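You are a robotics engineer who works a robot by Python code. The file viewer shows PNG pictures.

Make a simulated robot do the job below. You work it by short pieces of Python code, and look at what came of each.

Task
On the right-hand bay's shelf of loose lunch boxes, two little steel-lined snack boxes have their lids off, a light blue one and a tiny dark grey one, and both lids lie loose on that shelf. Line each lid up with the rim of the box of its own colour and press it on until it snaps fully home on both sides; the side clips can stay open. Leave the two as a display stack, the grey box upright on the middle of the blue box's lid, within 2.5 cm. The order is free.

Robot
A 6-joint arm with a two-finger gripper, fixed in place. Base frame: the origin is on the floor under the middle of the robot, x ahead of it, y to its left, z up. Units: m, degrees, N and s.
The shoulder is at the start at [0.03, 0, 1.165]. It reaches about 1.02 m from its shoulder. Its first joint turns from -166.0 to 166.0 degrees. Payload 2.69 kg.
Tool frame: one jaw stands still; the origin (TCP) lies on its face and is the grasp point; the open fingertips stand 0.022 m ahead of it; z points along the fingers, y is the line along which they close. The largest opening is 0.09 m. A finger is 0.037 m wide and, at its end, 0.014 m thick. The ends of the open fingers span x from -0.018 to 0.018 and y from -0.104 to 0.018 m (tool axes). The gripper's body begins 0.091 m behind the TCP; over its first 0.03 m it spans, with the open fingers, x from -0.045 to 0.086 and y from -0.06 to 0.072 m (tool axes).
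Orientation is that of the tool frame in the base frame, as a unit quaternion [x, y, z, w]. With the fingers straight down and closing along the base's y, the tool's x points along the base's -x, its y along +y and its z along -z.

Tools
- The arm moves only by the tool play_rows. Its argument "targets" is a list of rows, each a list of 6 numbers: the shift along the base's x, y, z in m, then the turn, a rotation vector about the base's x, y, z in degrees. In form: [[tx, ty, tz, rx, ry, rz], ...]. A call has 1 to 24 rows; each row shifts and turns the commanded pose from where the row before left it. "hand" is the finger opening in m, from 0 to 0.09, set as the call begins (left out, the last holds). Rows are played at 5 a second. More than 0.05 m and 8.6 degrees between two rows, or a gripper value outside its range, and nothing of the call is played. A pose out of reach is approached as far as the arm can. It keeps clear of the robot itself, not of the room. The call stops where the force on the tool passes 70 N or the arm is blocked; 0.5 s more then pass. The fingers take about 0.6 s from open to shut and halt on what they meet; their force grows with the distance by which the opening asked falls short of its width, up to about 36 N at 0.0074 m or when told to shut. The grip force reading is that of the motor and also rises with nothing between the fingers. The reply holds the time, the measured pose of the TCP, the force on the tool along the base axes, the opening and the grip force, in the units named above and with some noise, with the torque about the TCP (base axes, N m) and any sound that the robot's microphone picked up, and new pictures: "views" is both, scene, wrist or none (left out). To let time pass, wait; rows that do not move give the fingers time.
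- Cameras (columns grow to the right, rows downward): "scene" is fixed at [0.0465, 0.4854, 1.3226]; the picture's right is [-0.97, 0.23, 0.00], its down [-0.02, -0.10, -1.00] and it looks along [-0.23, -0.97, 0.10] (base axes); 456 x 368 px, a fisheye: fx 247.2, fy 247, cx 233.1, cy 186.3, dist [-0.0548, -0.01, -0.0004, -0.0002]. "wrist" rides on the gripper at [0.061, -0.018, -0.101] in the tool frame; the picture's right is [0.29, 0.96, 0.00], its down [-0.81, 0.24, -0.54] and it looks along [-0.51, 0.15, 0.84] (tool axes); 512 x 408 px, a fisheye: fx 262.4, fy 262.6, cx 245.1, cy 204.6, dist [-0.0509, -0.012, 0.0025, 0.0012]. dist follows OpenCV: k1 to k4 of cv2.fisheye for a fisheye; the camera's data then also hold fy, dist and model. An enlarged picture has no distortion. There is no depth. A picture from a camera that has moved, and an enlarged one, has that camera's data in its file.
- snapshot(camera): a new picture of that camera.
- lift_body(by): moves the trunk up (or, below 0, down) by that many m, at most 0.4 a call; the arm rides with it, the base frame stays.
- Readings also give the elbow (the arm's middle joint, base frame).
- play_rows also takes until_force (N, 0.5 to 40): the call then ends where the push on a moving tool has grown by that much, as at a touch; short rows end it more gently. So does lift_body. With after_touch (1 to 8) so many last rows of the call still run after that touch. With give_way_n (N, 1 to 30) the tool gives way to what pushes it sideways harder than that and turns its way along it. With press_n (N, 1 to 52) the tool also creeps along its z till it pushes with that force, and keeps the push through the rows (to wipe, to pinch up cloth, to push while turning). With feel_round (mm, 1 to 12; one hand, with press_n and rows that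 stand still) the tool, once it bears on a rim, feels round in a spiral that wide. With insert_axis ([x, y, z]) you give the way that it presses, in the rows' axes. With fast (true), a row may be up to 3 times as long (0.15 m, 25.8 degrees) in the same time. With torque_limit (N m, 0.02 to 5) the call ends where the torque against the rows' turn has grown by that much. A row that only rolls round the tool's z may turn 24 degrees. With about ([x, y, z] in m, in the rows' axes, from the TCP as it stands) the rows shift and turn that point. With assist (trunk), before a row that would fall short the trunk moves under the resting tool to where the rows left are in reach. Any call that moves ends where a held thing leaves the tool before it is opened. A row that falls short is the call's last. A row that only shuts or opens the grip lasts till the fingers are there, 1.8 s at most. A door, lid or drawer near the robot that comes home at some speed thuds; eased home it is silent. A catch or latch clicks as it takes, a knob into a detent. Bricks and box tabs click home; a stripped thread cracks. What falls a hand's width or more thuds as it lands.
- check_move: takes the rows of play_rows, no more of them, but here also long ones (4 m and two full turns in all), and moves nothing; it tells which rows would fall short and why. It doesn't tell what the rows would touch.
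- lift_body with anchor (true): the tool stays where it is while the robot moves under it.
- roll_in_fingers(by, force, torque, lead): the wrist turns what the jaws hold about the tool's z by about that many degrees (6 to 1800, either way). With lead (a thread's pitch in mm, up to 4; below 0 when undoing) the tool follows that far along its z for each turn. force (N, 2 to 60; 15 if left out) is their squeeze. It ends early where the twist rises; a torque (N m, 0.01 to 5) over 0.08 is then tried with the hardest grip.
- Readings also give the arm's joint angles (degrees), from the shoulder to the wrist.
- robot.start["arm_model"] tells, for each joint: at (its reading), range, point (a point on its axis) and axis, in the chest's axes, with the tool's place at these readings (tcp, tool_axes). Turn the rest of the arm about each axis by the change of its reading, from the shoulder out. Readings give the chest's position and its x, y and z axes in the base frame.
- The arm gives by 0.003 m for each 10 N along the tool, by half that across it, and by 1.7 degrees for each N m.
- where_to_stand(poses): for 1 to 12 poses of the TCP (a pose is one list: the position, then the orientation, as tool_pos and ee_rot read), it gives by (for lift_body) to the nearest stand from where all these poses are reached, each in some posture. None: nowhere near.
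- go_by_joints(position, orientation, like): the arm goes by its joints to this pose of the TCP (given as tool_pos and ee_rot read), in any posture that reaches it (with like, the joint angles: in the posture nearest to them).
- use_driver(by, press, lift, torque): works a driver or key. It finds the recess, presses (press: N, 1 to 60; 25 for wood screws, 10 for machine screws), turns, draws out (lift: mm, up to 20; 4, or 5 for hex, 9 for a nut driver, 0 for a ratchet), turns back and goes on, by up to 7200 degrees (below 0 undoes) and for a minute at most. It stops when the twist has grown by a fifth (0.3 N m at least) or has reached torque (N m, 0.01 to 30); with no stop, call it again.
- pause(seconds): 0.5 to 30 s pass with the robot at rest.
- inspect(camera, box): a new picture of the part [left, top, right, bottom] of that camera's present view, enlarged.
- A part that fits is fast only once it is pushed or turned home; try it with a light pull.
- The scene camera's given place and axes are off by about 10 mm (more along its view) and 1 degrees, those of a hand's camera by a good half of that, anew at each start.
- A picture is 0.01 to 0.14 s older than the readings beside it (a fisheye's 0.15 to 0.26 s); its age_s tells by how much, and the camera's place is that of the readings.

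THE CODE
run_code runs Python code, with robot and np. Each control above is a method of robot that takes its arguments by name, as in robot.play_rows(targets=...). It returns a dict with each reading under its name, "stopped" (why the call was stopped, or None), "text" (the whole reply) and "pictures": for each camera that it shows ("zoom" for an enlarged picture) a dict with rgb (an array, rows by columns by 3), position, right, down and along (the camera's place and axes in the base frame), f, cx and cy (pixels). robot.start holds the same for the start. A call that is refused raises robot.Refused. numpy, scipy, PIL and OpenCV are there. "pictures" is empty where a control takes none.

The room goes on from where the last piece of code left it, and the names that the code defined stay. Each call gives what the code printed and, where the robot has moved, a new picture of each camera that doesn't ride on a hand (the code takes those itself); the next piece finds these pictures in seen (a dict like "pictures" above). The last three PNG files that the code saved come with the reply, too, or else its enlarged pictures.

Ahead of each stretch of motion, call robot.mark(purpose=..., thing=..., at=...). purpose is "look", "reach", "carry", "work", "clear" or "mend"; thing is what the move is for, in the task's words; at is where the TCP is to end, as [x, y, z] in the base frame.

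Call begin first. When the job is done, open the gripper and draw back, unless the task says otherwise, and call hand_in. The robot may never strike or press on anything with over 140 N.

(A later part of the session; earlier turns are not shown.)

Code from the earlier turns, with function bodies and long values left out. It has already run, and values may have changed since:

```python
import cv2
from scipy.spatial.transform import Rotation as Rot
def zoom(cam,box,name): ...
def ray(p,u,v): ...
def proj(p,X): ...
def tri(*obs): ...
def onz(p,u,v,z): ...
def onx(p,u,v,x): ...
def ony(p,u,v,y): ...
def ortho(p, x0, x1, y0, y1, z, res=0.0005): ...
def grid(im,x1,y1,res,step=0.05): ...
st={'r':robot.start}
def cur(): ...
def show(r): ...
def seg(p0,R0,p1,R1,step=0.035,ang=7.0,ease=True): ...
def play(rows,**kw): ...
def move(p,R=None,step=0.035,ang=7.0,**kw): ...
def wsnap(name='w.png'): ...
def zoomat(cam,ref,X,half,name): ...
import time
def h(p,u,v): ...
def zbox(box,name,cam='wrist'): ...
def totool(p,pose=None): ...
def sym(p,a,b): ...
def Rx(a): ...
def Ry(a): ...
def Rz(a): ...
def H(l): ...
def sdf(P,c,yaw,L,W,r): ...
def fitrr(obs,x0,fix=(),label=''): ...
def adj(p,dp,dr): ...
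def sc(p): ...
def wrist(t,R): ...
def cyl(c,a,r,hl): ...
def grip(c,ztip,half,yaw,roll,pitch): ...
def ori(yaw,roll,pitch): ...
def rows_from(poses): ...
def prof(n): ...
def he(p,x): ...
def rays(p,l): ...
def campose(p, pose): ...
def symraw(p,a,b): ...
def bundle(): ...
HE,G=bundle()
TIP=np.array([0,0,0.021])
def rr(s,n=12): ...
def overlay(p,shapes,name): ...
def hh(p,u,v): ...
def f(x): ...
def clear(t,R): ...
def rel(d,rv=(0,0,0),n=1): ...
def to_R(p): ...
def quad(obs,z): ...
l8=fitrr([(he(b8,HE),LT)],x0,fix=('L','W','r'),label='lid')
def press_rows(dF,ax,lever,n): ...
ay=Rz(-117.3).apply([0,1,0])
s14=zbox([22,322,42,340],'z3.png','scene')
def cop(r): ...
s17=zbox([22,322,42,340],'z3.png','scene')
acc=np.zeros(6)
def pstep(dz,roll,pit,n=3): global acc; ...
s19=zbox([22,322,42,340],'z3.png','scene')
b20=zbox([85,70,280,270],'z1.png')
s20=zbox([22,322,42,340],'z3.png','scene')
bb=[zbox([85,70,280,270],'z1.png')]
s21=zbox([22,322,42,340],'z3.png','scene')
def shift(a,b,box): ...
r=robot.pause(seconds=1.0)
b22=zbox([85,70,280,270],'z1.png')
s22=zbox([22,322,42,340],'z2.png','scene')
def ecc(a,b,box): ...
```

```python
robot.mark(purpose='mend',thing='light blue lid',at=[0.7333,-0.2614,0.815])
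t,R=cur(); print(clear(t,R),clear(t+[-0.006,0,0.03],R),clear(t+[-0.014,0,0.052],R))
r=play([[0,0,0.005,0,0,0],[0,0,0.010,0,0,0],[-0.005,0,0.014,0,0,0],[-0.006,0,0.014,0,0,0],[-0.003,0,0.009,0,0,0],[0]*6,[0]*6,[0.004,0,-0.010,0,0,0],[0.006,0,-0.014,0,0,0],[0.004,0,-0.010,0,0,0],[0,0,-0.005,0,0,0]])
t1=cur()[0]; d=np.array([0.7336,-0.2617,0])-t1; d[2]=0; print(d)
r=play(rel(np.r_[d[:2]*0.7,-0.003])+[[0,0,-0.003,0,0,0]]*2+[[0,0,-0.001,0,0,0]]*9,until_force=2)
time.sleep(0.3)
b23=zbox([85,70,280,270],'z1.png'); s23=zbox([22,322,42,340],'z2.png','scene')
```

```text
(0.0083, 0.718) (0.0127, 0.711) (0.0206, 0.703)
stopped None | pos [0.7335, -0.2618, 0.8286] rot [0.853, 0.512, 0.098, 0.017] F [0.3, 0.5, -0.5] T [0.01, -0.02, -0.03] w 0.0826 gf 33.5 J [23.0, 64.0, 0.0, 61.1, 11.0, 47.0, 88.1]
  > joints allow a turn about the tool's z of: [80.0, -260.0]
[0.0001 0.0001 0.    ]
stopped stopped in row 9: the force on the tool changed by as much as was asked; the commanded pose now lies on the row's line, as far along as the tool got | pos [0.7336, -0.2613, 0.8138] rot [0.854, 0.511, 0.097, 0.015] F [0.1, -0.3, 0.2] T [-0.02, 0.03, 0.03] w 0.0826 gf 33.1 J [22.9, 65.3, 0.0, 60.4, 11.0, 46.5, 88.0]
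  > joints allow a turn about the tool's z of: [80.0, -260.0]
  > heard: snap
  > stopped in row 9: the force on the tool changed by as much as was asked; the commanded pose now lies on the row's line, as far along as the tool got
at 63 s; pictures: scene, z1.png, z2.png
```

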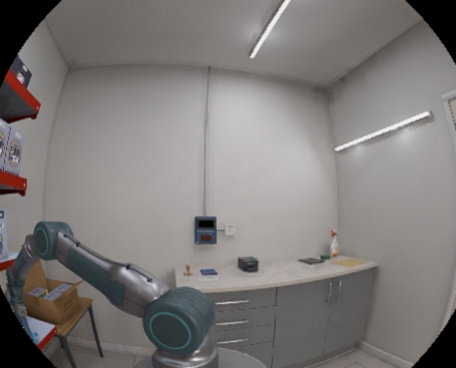

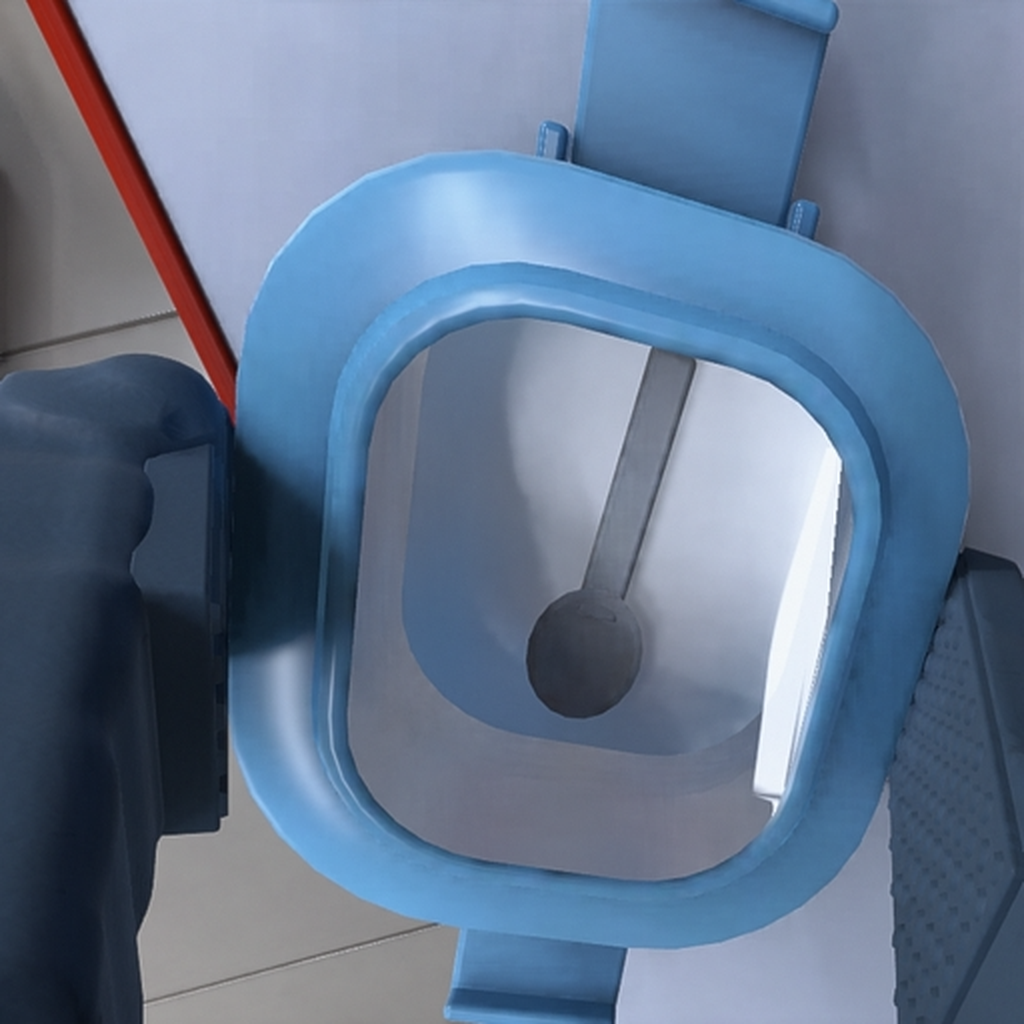

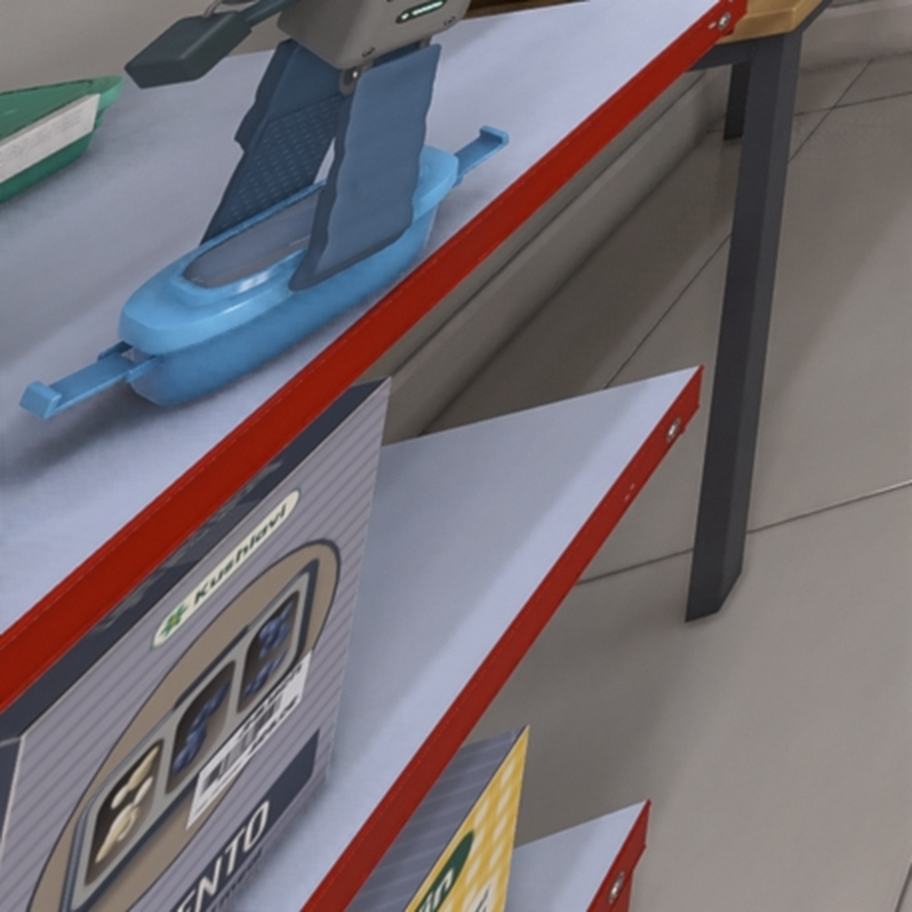

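```python
LT2=H([(497,151),(435,156),(372,175),(315,209),(272,257),(245,315),(235,390),(230,690),(235,752),(256,803),(290,850),(360,902),(450,927),(560,940),(680,948),(760,929),(830,882),(880,812),(964,535),(970,440),(942,352),(872,273),(790,228),(680,195),(570,161)])
x0=l8.copy(); bl=fitrr([(he(b23,HE),LT2)],x0,fix=('L','W','r'),label='lid')
st['cp'],st['cR']=cur()
yaw=-50; Rq=ori(yaw,5.5,12)
ex=Rz(yaw).apply([1,0,0]); ey=Rz(yaw).apply([0,1,0])
tip=np.r_[bl[:2],bl[2]+0.0045+0.003]+0.035*ey+0.012*ex
tq=tip-Rq.apply(TIP); print(tq,clear(tq,Rq),clear(tq+[0,0,0.015],Rq))
robot.mark(purpose='reach',thing='light blue lid',at=list(map(float,tq)))
r=play([[0]*6],hand=0.09)
p0=st['cp'].copy();R0=st['cR']
p1=p0+0.0025*ay; p2=p1+[0,0,0.010]; p3=p1+[-0.001,0,0.024]
rv=(Rq*R0.inv()).as_rotvec()
poses=[(p1,R0),(p2,R0),(p3,R0)]+[(p3+(tq+[0,0,0.013]-p3)*s+np.sin(np.pi*s)*np.array([-0.012,0,0.002]),Rot.from_rotvec(rv*s)*R0) for s in prof(10)]
print([clear(*q)[0] for q in poses])
r=play(rows_from(poses[:3]))
r=play(rows_from(poses[3:]),hand=0.07)
time.sleep(0.4)
W24=wsnap(); P24=cur(); overlay(W24,[bl],'w.png'); s24=zbox([22,322,42,340],'z2.png','scene')
```

```text
lid {'x': 0.6982, 'y': -0.2409, 'z': 0.8051, 'yaw': 62.8528, 'L': 0.0964, 'W': 0.0822, 'r': 0.0298} rms mm 0.16
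[ 0.7283412  -0.22553585  0.8330329 ] (0.023, 0.681) (0.0221, 0.68)
stopped None | pos [0.7345, -0.2611, 0.8152] rot [0.854, 0.511, 0.098, 0.015] F [0.0, -0.9, -1.0] T [0.0, -0.02, 0.03] w 0.0901 gf 0.0 J [23.0, 65.5, 0.0, 60.0, 11.0, 46.8, 88.1]
  > mean force: [-0.02, 0.08, -0.12]
  > joints allow a turn about the tool's z of: [80.0, -260.0]
[0.0059, 0.0041, 0.0047, 0.0063, 0.0099, 0.0135, 0.0167, 0.0191, 0.0208, 0.0218, 0.0224, 0.0227, 0.023]
stopped None | pos [0.7335, -0.2614, 0.8382] rot [0.854, 0.511, 0.098, 0.015] F [0.0, 0.1, -0.2] T [0.0, -0.01, -0.03] w 0.0901 gf 0.0 J [22.9, 63.4, 0.0, 60.5, 10.7, 48.4, 88.5]
  > joints allow a turn about the tool's z of: [80.0, -260.0]
stopped None | pos [0.7289, -0.2264, 0.8466] rot [0.411, 0.905, 0.002, 0.112] F [0.3, 0.1, 0.5] T [-0.01, 0.01, 0.02] w 0.0702 gf 0.1 J [17.5, 57.4, 0.0, 72.2, -2.2, 37.3, 33.0]
  > joints allow a turn about the tool's z of: [140.0, -200.0]
at 67 s; pictures: scene, w.png, z2.png
```

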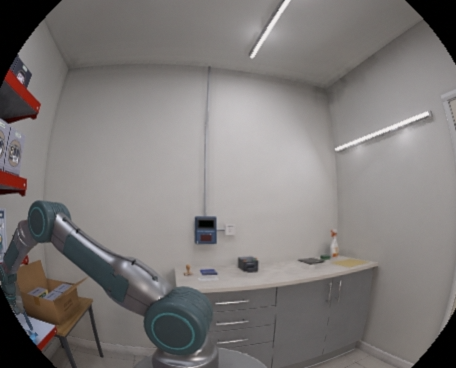

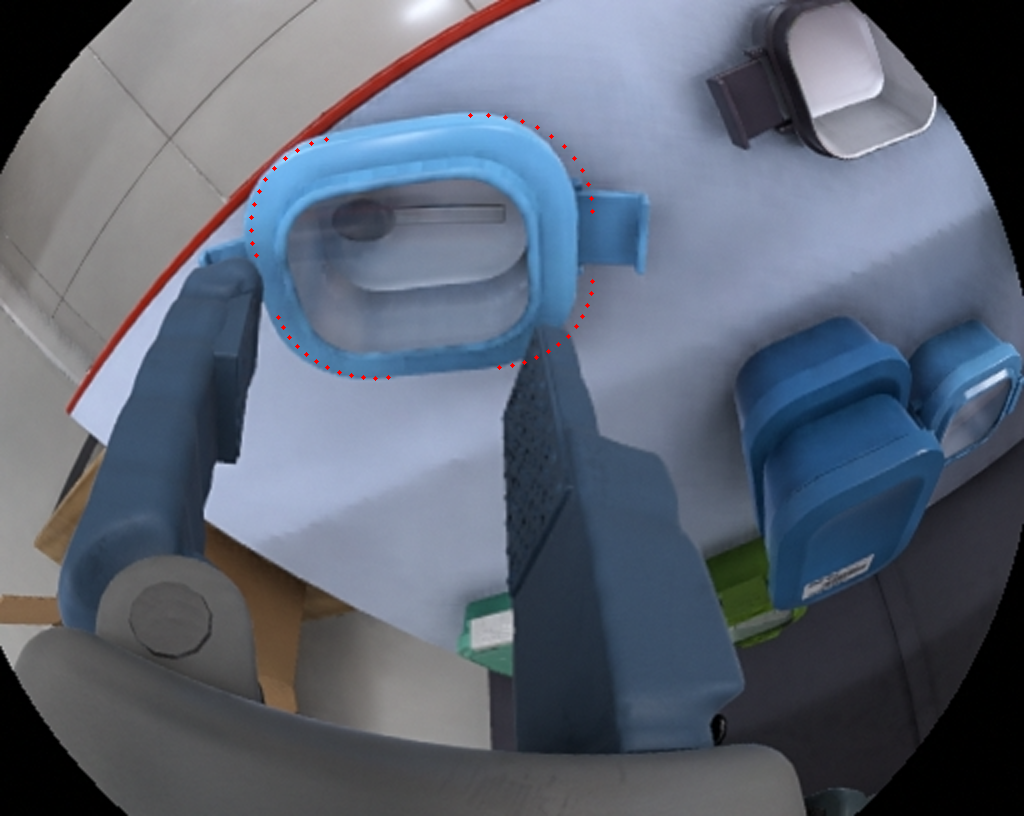

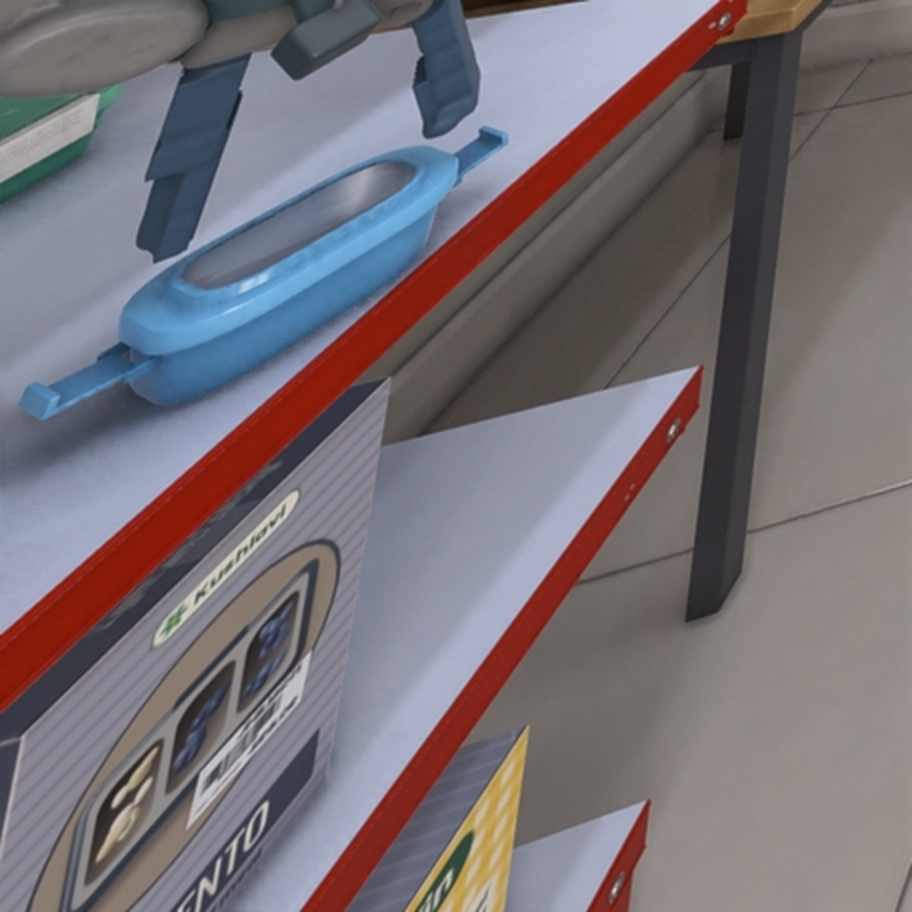

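```python
pw=[(u/2-.25,v/2-.25) for u,v in [(290,228),(305,208),(340,195),(400,184),(470,176),(505,186),(524,215),(528,260),(528,300),(515,325),(485,340),(420,347),(360,352),(325,340),(303,310),(289,265)]]
x0=G['bwin'].copy(); x0[:4]=bl[:4]
w24=fitrr([(he(W24,HE),pw)],x0,fix=('L','W','r'),label='win')
t24=campose(W24,P24)[0]; print(t24)
tip=np.r_[w24[:2],0]+0.035*ey+0.013*ex; d=tip-Rq.apply(TIP)-t24; d[2]=-0.007; print(d)
robot.mark(purpose='work',thing='light blue lid',at=list(map(float,t24+d+[0,0,-0.007])))
ax,ay=ex,ey
r=play(rel(d,n=2)+[[0,0,-0.002,0,0,0]]*8,until_force=4); cop(r)
time.sleep(0.3)
W25=wsnap(); s25=zbox([22,322,42,340],'z2.png','scene')
```

```text
win {'x': 0.6976, 'y': -0.2449, 'z': 0.8075, 'yaw': 62.933, 'L': 0.0679, 'W': 0.0536, 'r': 0.0181} rms mm 0.34
[ 0.72887848 -0.22879015  0.84701449]
[-0.00041931 -0.0015594  -0.007     ]
stopped stopped in row 8: the force on the tool changed by as much as was asked; the commanded pose now lies on the row's line, as far along as the tool got | pos [0.7284, -0.228, 0.8335] rot [0.412, 0.904, 0.003, 0.113] F [-0.8, -1.3, 2.2] T [0.02, 0.04, -0.02] w 0.0702 gf 0.0 J [17.6, 58.6, 0.0, 71.9, -2.2, 36.4, 33.0]
  > joints allow a turn about the tool's z of: [140.0, -200.0]
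  > stopped in row 8: the force on the tool changed by as much as was asked; the commanded pose now lies on the row's line, as far along as the tool got
   CoP along ax -0.0222 ay 0.0024
at 69 s; pictures: scene, w.png, z2.png
```

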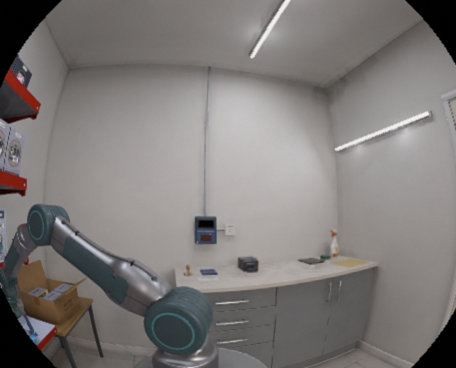

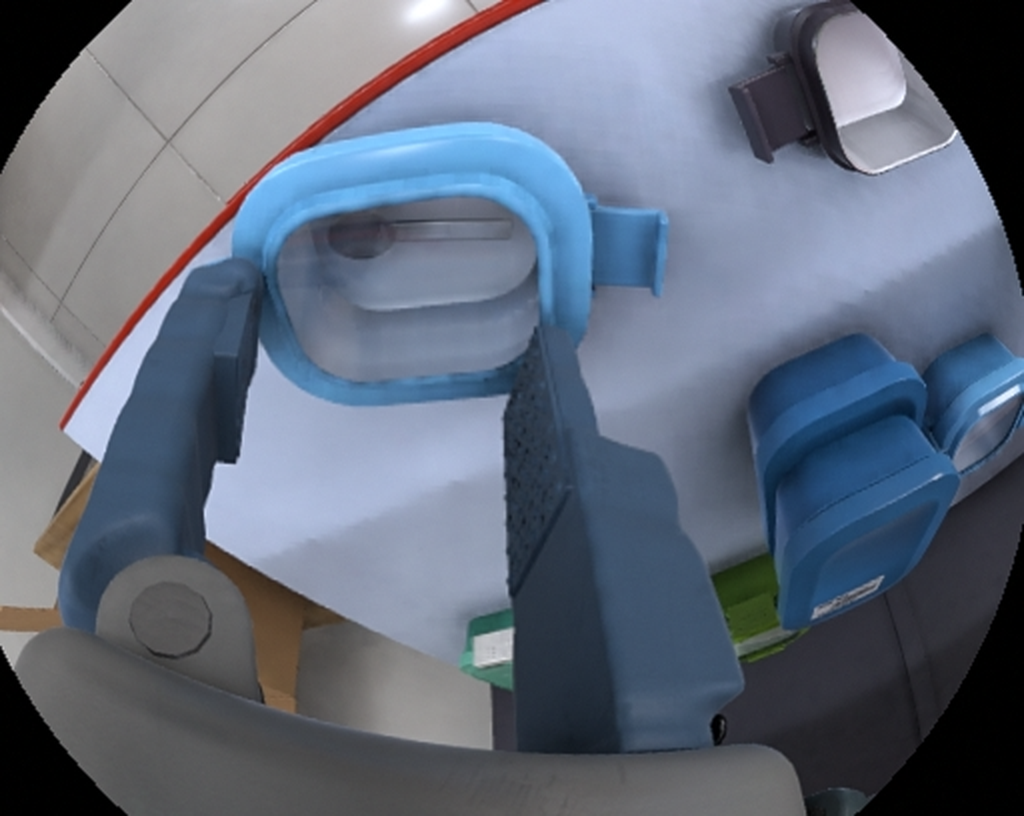

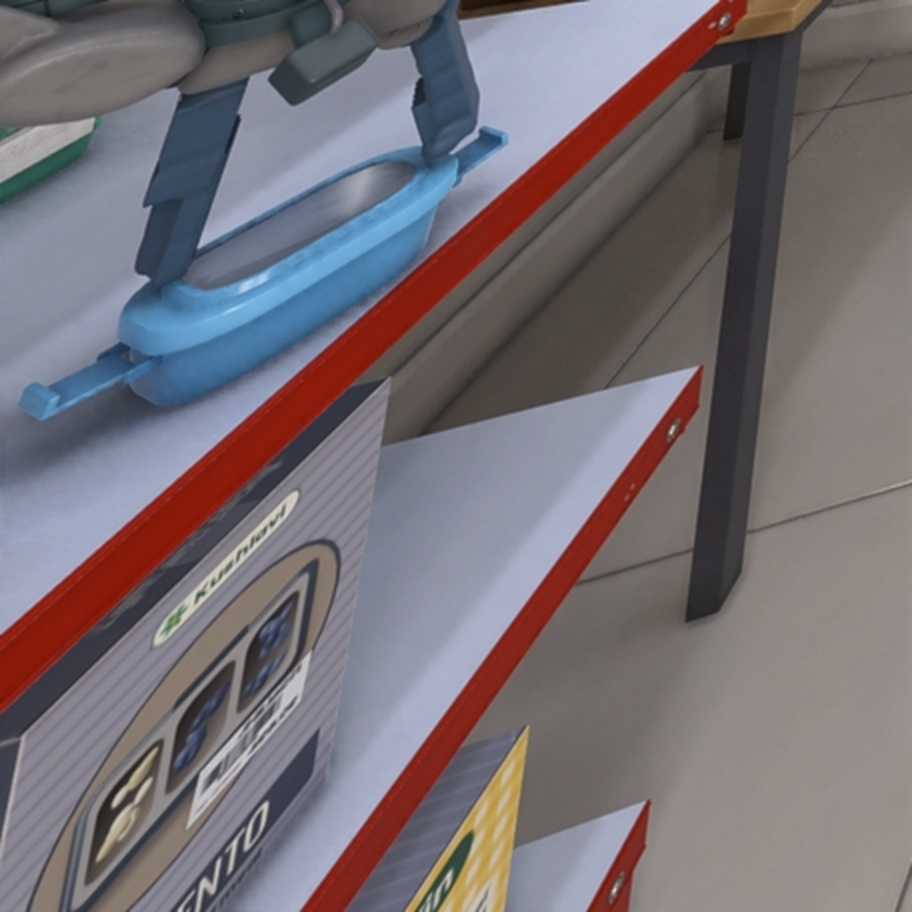

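```python
acc=np.zeros(6)
r=pstep(-0.008,0.9,0,4)
r=pstep(-0.007,0.7,0,4)
W26=wsnap(); s26=zbox([22,322,42,340],'z2.png','scene')
```

```text
stopped None | pos [0.7262, -0.2284, 0.8338] rot [0.413, 0.904, 0.011, 0.115] F [-2.9, 1.6, 16.8] T [0.17, 0.16, 0.01] w 0.0702 gf 0.1 J [18.0, 58.9, 0.0, 71.7, -0.6, 36.0, 31.5]
  > mean force: [-2.95, 1.44, 15.66]
  > joints allow a turn about the tool's z of: [140.0, -200.0]
   CoP along ax -0.0118 ay 0.0005
stopped None | pos [0.7263, -0.2285, 0.8335] rot [0.413, 0.903, 0.014, 0.12] F [-3.8, 0.1, 30.0] T [0.2, 0.29, 0.02] w 0.0702 gf 0.3 J [18.1, 59.0, 0.0, 71.9, 0.2, 35.3, 30.8]
  > mean force: [-4.68, -0.8, 28.29]
  > joints allow a turn about the tool's z of: [140.0, -200.0]
   CoP along ax -0.0107 ay -0.0010
at 72 s; pictures: scene, w.png, z2.png
```

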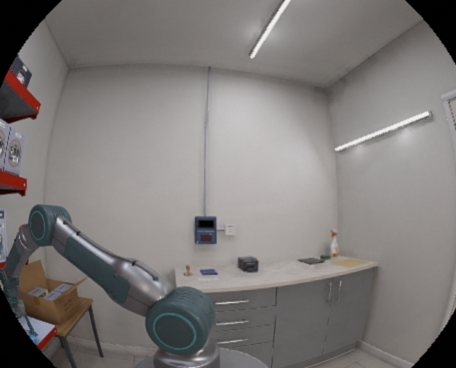

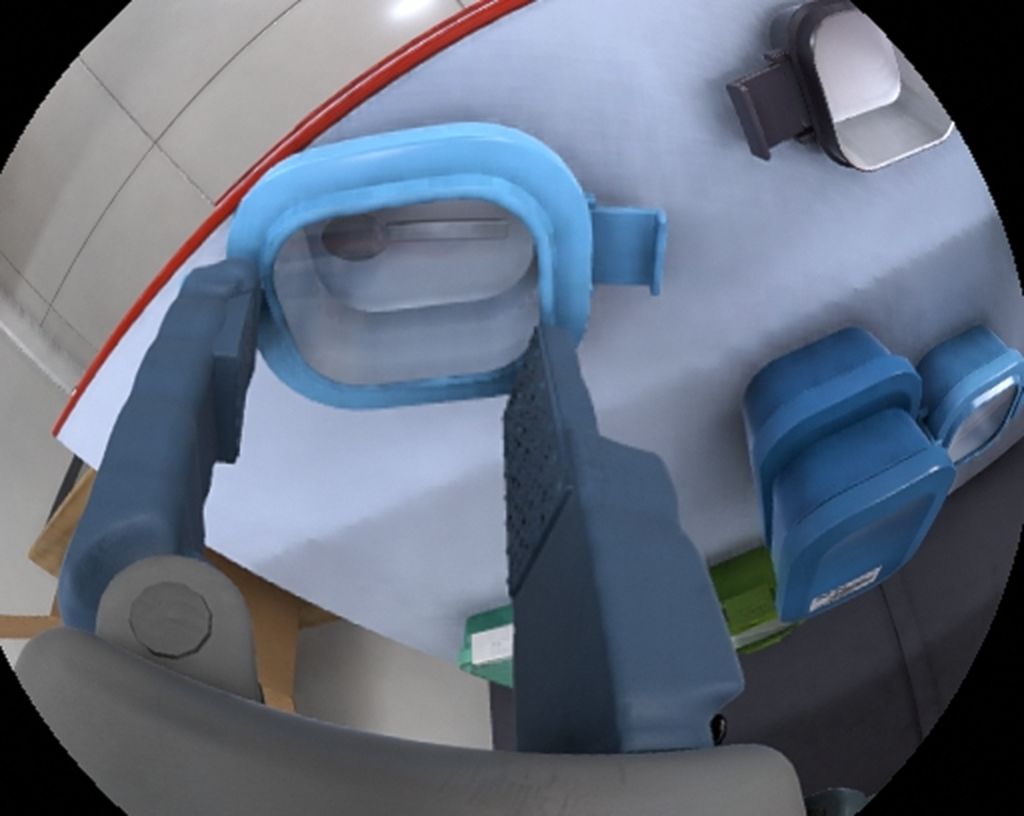

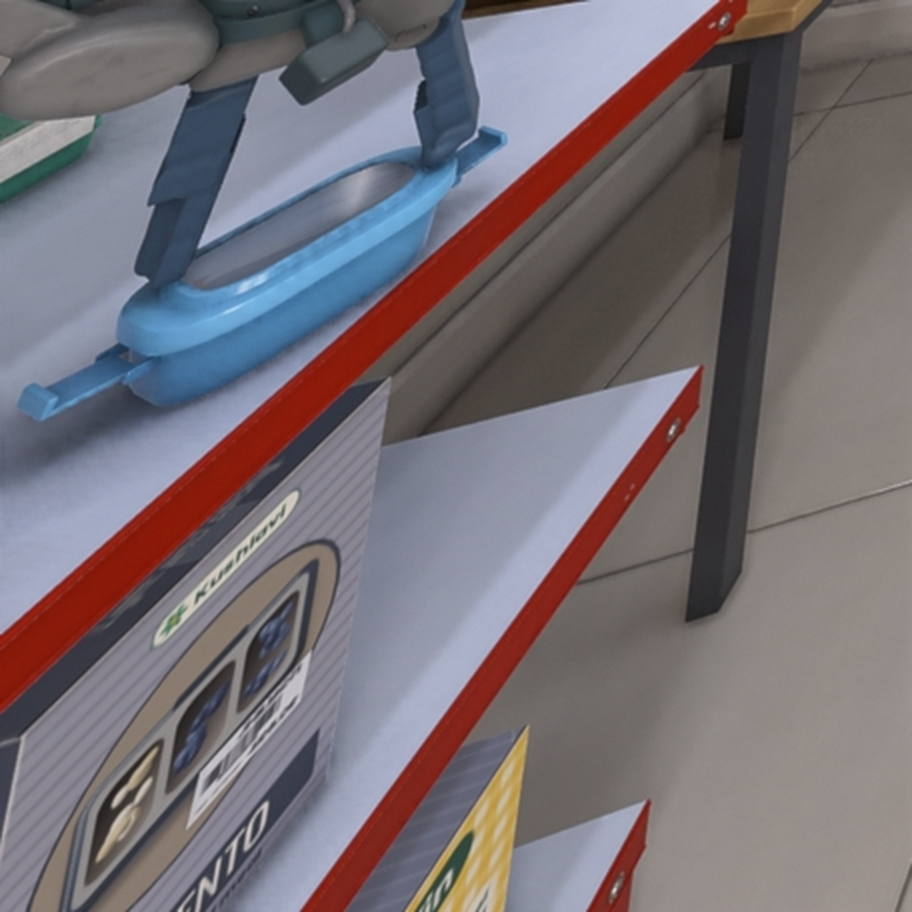

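```python
def pstep(dz,roll,pit,n=3,dxy=(0,0)):
    global acc
    rows=rel([dxy[0],dxy[1],dz],ax*roll+ay*pit,n); acc=acc+np.sum(rows,0)
    r=play(rows+[[0]*6]*2); cop(r); return r
r=pstep(-0.003,1.6,0,4,(-0.0015,0))
r=pstep(-0.005,1.3,0,4,(-0.001,0))
W26=wsnap(); s27=zbox([22,322,42,340],'z2.png','scene')
```

```text
stopped None | pos [0.7259, -0.2288, 0.8335] rot [0.412, 0.902, 0.025, 0.127] F [-2.2, 0.2, 33.7] T [0.13, 0.44, 0.05] w 0.0713 gf 4.2 J [18.6, 58.6, 0.0, 72.8, 2.4, 33.8, 28.7]
  > mean force: [-2.93, -0.55, 32.09]
  > joints allow a turn about the tool's z of: [140.0, -200.0]
   CoP along ax -0.0112 ay -0.0066
stopped None | pos [0.7277, -0.2288, 0.8328] rot [0.413, 0.901, 0.031, 0.131] F [-0.2, -2.2, 42.0] T [-0.05, 0.67, 0.02] w 0.0714 gf 5.6 J [18.8, 58.5, 0.0, 73.4, 3.6, 32.9, 27.8]
  > mean force: [-0.47, -1.96, 42.36]
  > joints allow a turn about the tool's z of: [140.0, -200.0]
   CoP along ax -0.0097 ay -0.0123
at 74 s; pictures: scene, w.png, z2.png
```

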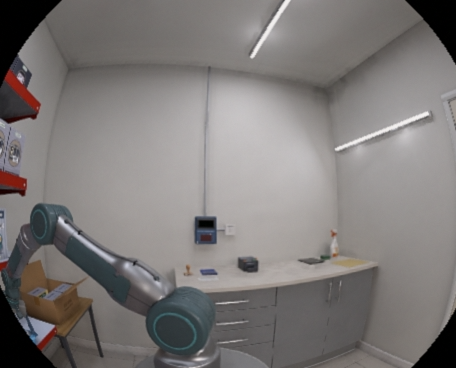

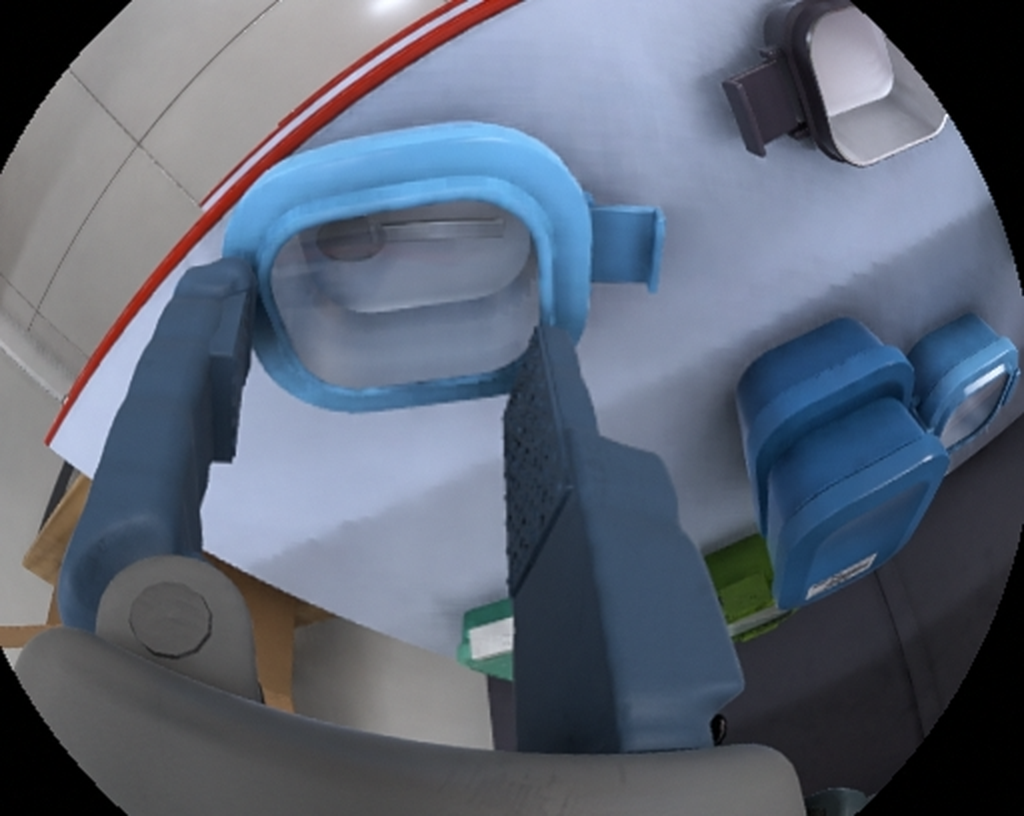

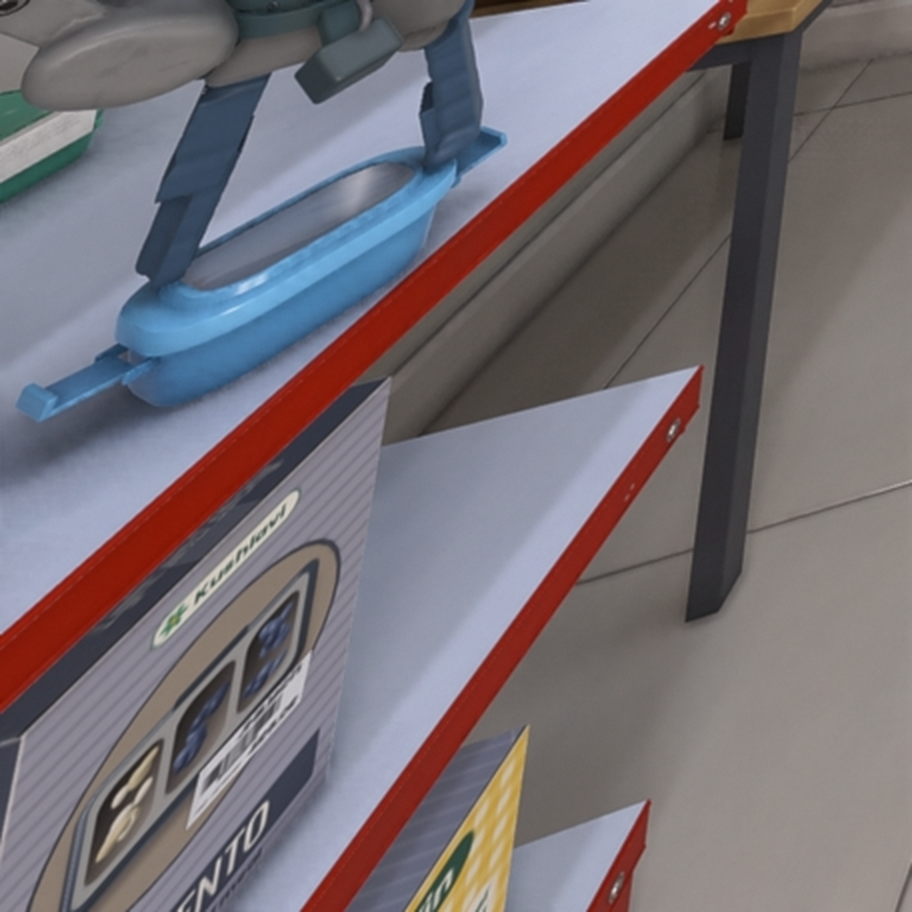

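```python
rows=rel([0,0,-0.003],ax*1.2,4); acc=acc+np.sum(rows,0)
r=play(rows+[[0]*6]*2,hand=0.067); cop(r)
r=pstep(-0.002,1.0,0,4,(0,-0.0005))
W28=wsnap(); s28=zbox([22,322,42,340],'z2.png','scene')
```

```text
stopped None | pos [0.7263, -0.2297, 0.833] rot [0.413, 0.9, 0.033, 0.132] F [-0.1, -1.2, 47.7] T [-0.42, 1.18, -0.01] w 0.0708 gf 18.9 J [18.9, 58.5, 0.0, 73.6, 4.0, 32.5, 27.3]
  > mean force: [0.0, -0.89, 47.26]
  > joints allow a turn about the tool's z of: [150.0, -190.0]
   CoP along ax -0.0095 ay -0.0246
stopped None | pos [0.7267, -0.2294, 0.832] rot [0.415, 0.899, 0.033, 0.133] F [-0.3, -0.2, 51.1] T [-0.73, 1.67, 0.02] w 0.07 gf 16.2 J [19.0, 58.4, 0.0, 73.8, 4.2, 32.2, 27.4]
  > mean force: [-1.28, 1.04, 50.67]
  > joints allow a turn about the tool's z of: [150.0, -190.0]
   CoP along ax -0.0096 ay -0.0344
at 77 s; pictures: scene, w.png, z2.png
```

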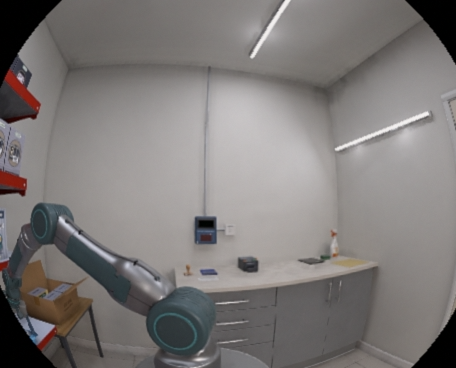

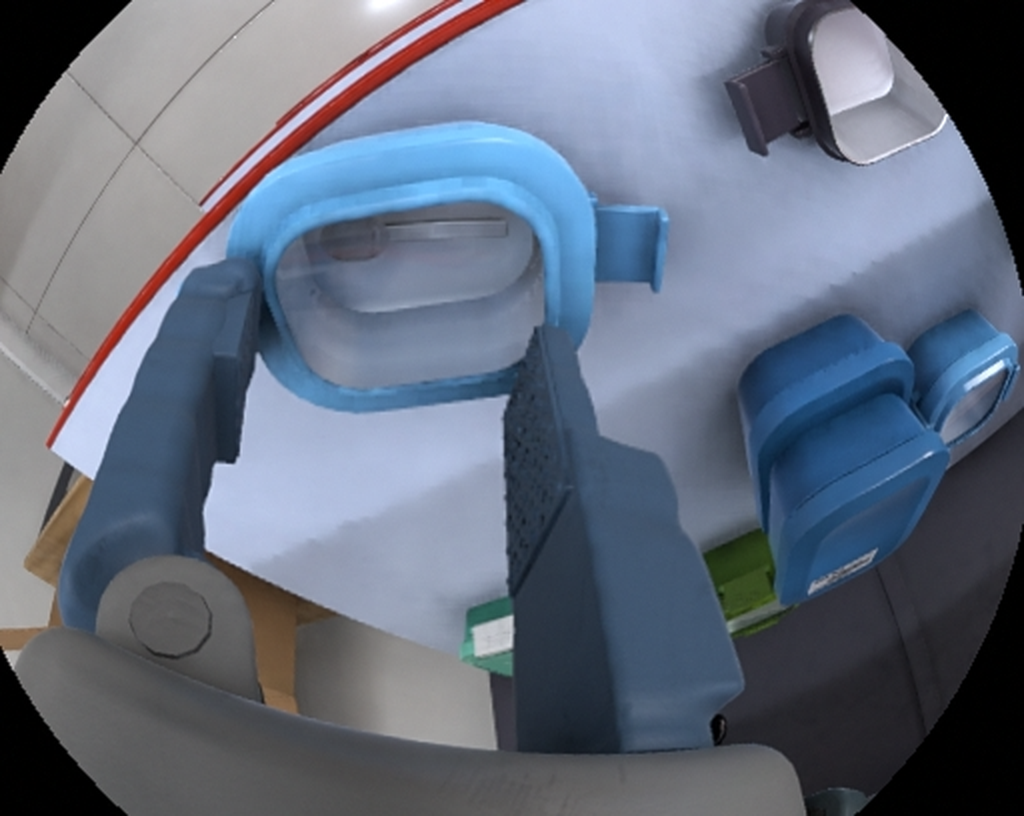

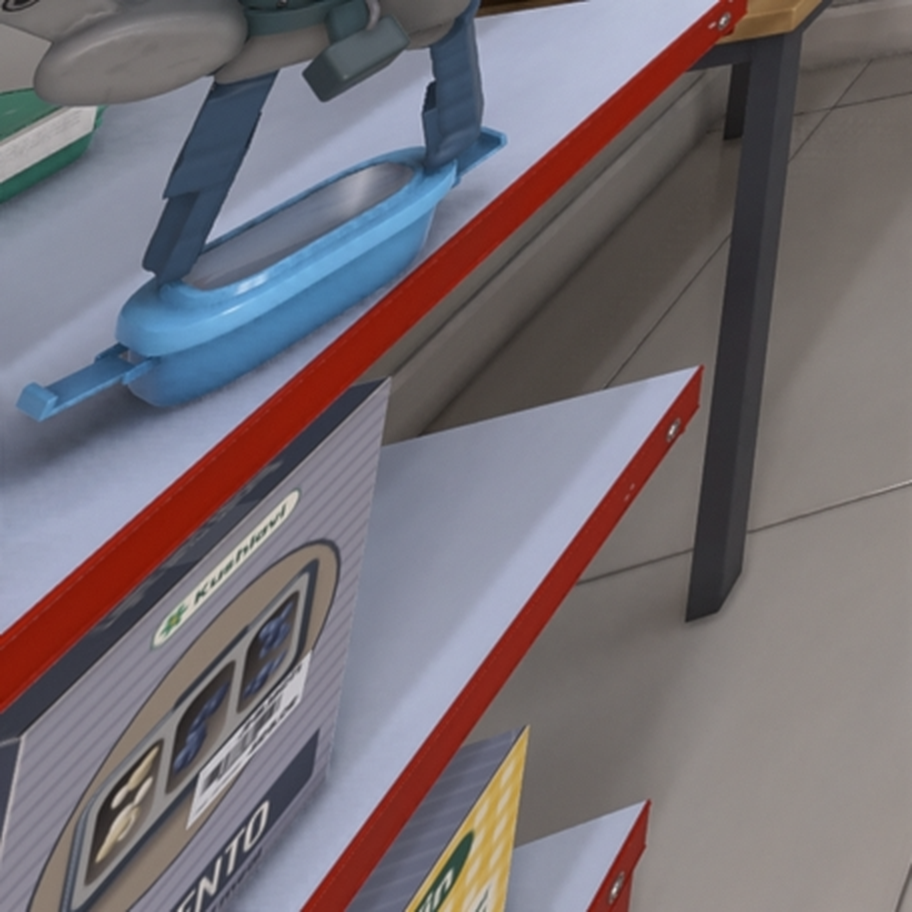

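```python
Rg=ori(-117.1,9,-9)
ax2=Rz(-117.1).apply([1,0,0]); ay2=Rz(-117.1).apply([0,1,0])
tg=np.array([0.7335,-0.2612,0.8185])+0.003*ay2-0.004*ax2
robot.mark(purpose='reach',thing='light blue lid',at=list(map(float,tg)))
r=play(rel([0.002,0.0005,0.029],-ax*2.6,6)+rel([0,0,0.010],n=2))
st['cp'],st['cR']=cur(); p0=st['cp'].copy(); R0=st['cR']; rv=(Rg*R0.inv()).as_rotvec()
poses=[(p0+(tg+[0,0,0.018]-p0)*s+np.sin(np.pi*s)*np.array([-0.008,0,0.005]),Rot.from_rotvec(rv*s)*R0) for s in prof(10)]
print([clear(*q)[0] for q in poses])
r=play(rows_from(poses),hand=0.09)
time.sleep(0.4)
W29=wsnap(); overlay(W29,[bl],'w.png'); s29=zbox([22,322,42,340],'z2.png','scene')
ax,ay=ax2,ay2
```

```text
stopped stopped in row 8: the held thing left the tool; the commanded pose is now the measured one | pos [0.7281, -0.2271, 0.845] rot [0.416, 0.9, 0.033, 0.129] F [-0.4, 0.3, 0.5] T [-0.02, 0.03, 0.04] w 0.0657 gf 0.1 J [18.8, 56.4, 0.0, 75.0, 4.1, 33.2, 27.7]
  > joints allow a turn about the tool's z of: [140.0, -200.0]
  > stopped in row 8: the held thing left the tool; the commanded pose is now the measured one
[0.0322, 0.0308, 0.0291, 0.0271, 0.0245, 0.0213, 0.0177, 0.0139, 0.0101, 0.0082]
stopped None | pos [0.736, -0.2583, 0.8357] rot [0.851, 0.514, 0.107, 0.025] F [0.5, -0.4, 0.2] T [-0.02, -0.01, 0.02] w 0.0899 gf 0.0 J [22.7, 62.7, 0.0, 62.5, 11.4, 45.5, 87.7]
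  > joints allow a turn about the tool's z of: [80.0, -260.0]
at 81 s; pictures: scene, w.png, z2.png
```

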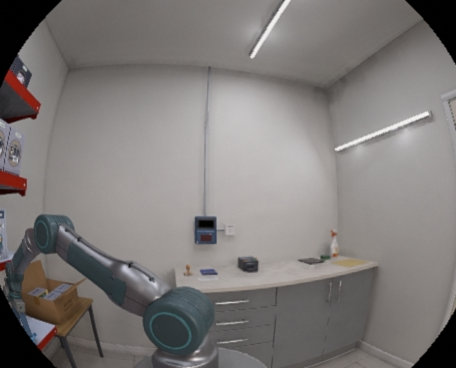

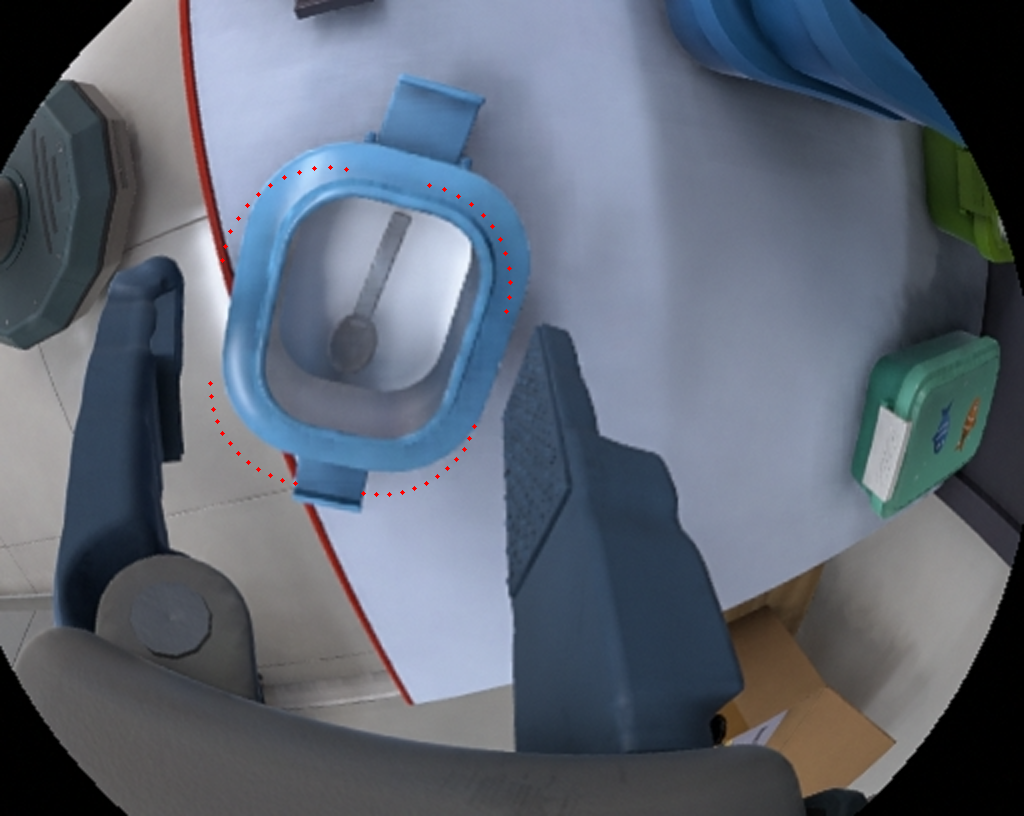

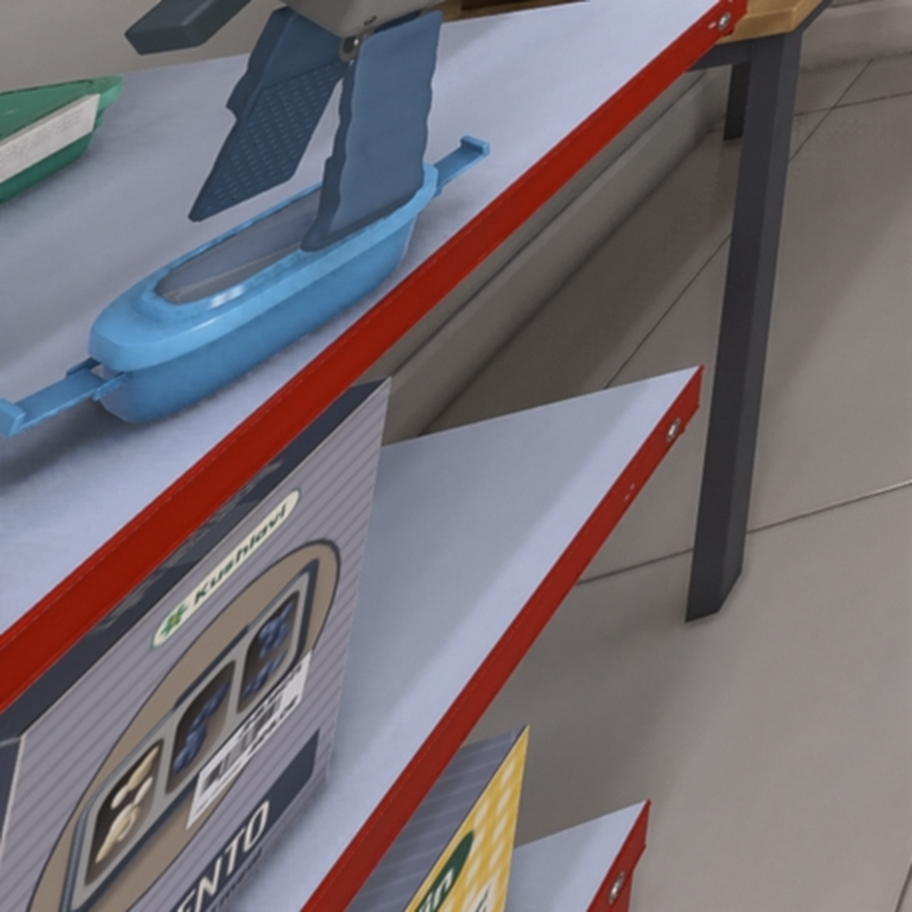

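```python
def edgefit(p,s0,fix=('L','W','r'),rng=(0.005,0.002,0.001),feat=None,sign=1,label=''):
    """refine a rounded rectangle on a colour edge; sign=+1 where the feature rises outward"""
    q=he(p,HE); im=p['rgb'].astype(np.float32)
    g=cv2.GaussianBlur(feat(im) if feat else (im[...,2]-im[...,0])/(im.sum(2)+30),(0,0),0.8); s=np.array(s0,float)
    for R_ in rng:
        C=rr(s,7); C=np.concatenate([np.linspace(C[i],C[(i+1)%len(C)],5 if i%7==6 else 1,endpoint=False) for i in range(len(C))])
        e=1e-5; N=np.c_[(sdf(C+[e,0,0],s[:2],*s[3:])-sdf(C-[e,0,0],s[:2],*s[3:]))/(2*e),(sdf(C+[0,e,0],s[:2],*s[3:])-sdf(C-[0,e,0],s[:2],*s[3:]))/(2*e),np.zeros(len(C))]
        ts=np.linspace(-R_,R_,41); pts=[]
        for c,n in zip(C,N):
            uv=proj(q,c+ts[:,None]*n).astype(np.float32)
            if uv.min()<2 or uv[:,0].max()>g.shape[1]-3 or uv[:,1].max()>g.shape[0]-3: continue
            v=cv2.remap(g,uv[None,:,0],uv[None,:,1],cv2.INTER_CUBIC)[0]; dv=np.convolve(sign*np.gradient(v),np.ones(3)/3,'same'); k=dv.argmax()
            if 1<k<39: pts.append(tuple(uv[k]))
        s=fitrr([(q,pts)],s,fix=fix,label=label)
    return s
b29=zbox([85,55,285,255],'z1.png')
x0=bl.copy(); x0[:2]=onz(he(W29,HE),371/2,315/2,0.808)[:2]; x0[3]=60
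bl2=edgefit(b29,x0,sign=-1,label='lid'); overlay(b29,[bl2],'z1.png')
P29=cur(); t29=campose(W29,P29)[0]
yw=bl2[3]-180
tg,Rg=grip(bl2,bl2[2]-0.0065,0.0445,yw,10,-11); print(tg,t29,clear(tg,Rg))
```

```text
lid {'x': 0.705, 'y': -0.2359, 'z': 0.8026, 'yaw': 59.4937, 'L': 0.0964, 'W': 0.0822, 'r': 0.0298} rms mm 0.6
lid {'x': 0.705, 'y': -0.2359, 'z': 0.8024, 'yaw': 59.4871, 'L': 0.0964, 'W': 0.0822, 'r': 0.0298} rms mm 0.36
lid {'x': 0.705, 'y': -0.2359, 'z': 0.8024, 'yaw': 59.4442, 'L': 0.0964, 'W': 0.0822, 'r': 0.0298} rms mm 0.3
[ 0.73816182 -0.26009668  0.81619456] [ 0.73763543 -0.26042767  0.83654557] (0.0176, 0.709)
at 81 s; pictures: z1.png
```

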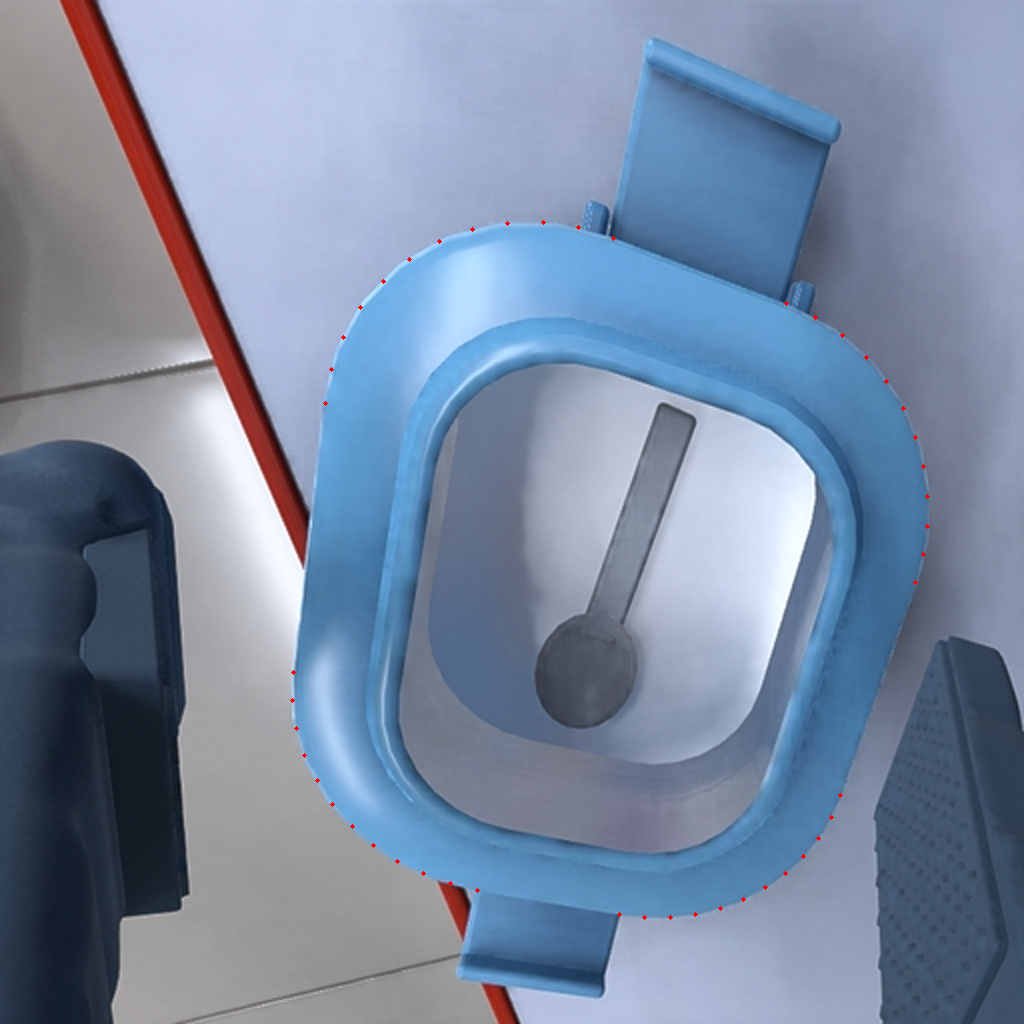

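```python
ax=Rz(yw).apply([1,0,0]); ay=Rz(yw).apply([0,1,0])
tg2=tg-0.005*ax+[0,0,0.0005]
robot.mark(purpose='reach',thing='light blue lid',at=list(map(float,tg2)))
d=tg2-t29
rows=rel([d[0],d[1],-0.009],(Rg*st['cR'].inv()).as_rotvec(degrees=True),2)+rel([0,0,d[2]+0.009],n=3)
r=play(rows,until_force=4)
r=play([[0]*6],hand=0.0795)
b30=zbox([85,70,280,270],'z1.png')
robot.mark(purpose='work',thing='light blue lid',at=list(map(float,tg2+[0,0,0.006])))
r=play(rel([0,0,0.006],n=4)+[[0]*6]*5)
b31=zbox([85,70,280,270],'z2.png'); s31=zbox([22,322,42,340],'z3.png','scene')
print('spoon',ecc(b30,b31,(510,590,660,760)),'lid',ecc(b30,b31,(780,860,880,980)))
```

```text
stopped None | pos [0.7403, -0.2551, 0.8175] rot [0.865, 0.485, 0.124, 0.029] F [0.2, 0.4, 0.3] T [0.02, -0.01, 0.02] w 0.0899 gf 0.0 J [22.6, 63.8, 0.0, 63.9, 13.8, 41.3, 89.3]
  > joints allow a turn about the tool's z of: [80.0, -260.0]
stopped None | pos [0.7408, -0.2554, 0.818] rot [0.865, 0.486, 0.122, 0.027] F [0.1, 0.0, 0.9] T [0.03, 0.04, 0.03] w 0.0833 gf 21.1 J [22.6, 64.1, 0.0, 63.3, 13.8, 42.0, 89.4]
  > mean force: [0.13, 0.04, 0.53]
  > joints allow a turn about the tool's z of: [80.0, -260.0]
  > heard: pop
stopped None | pos [0.7398, -0.2544, 0.8237] rot [0.865, 0.485, 0.123, 0.028] F [0.4, -0.1, 0.0] T [0.01, -0.02, 0.0] w 0.0833 gf 20.9 J [22.6, 63.3, 0.0, 63.9, 13.7, 42.1, 89.4]
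  > mean force: [-0.1, -0.31, -0.13]
  > joints allow a turn about the tool's z of: [80.0, -260.0]
spoon [  5.7 -17.1] lid [-0.2  0.2]
at 85 s; pictures: scene, z1.png, z2.png, z3.png
```

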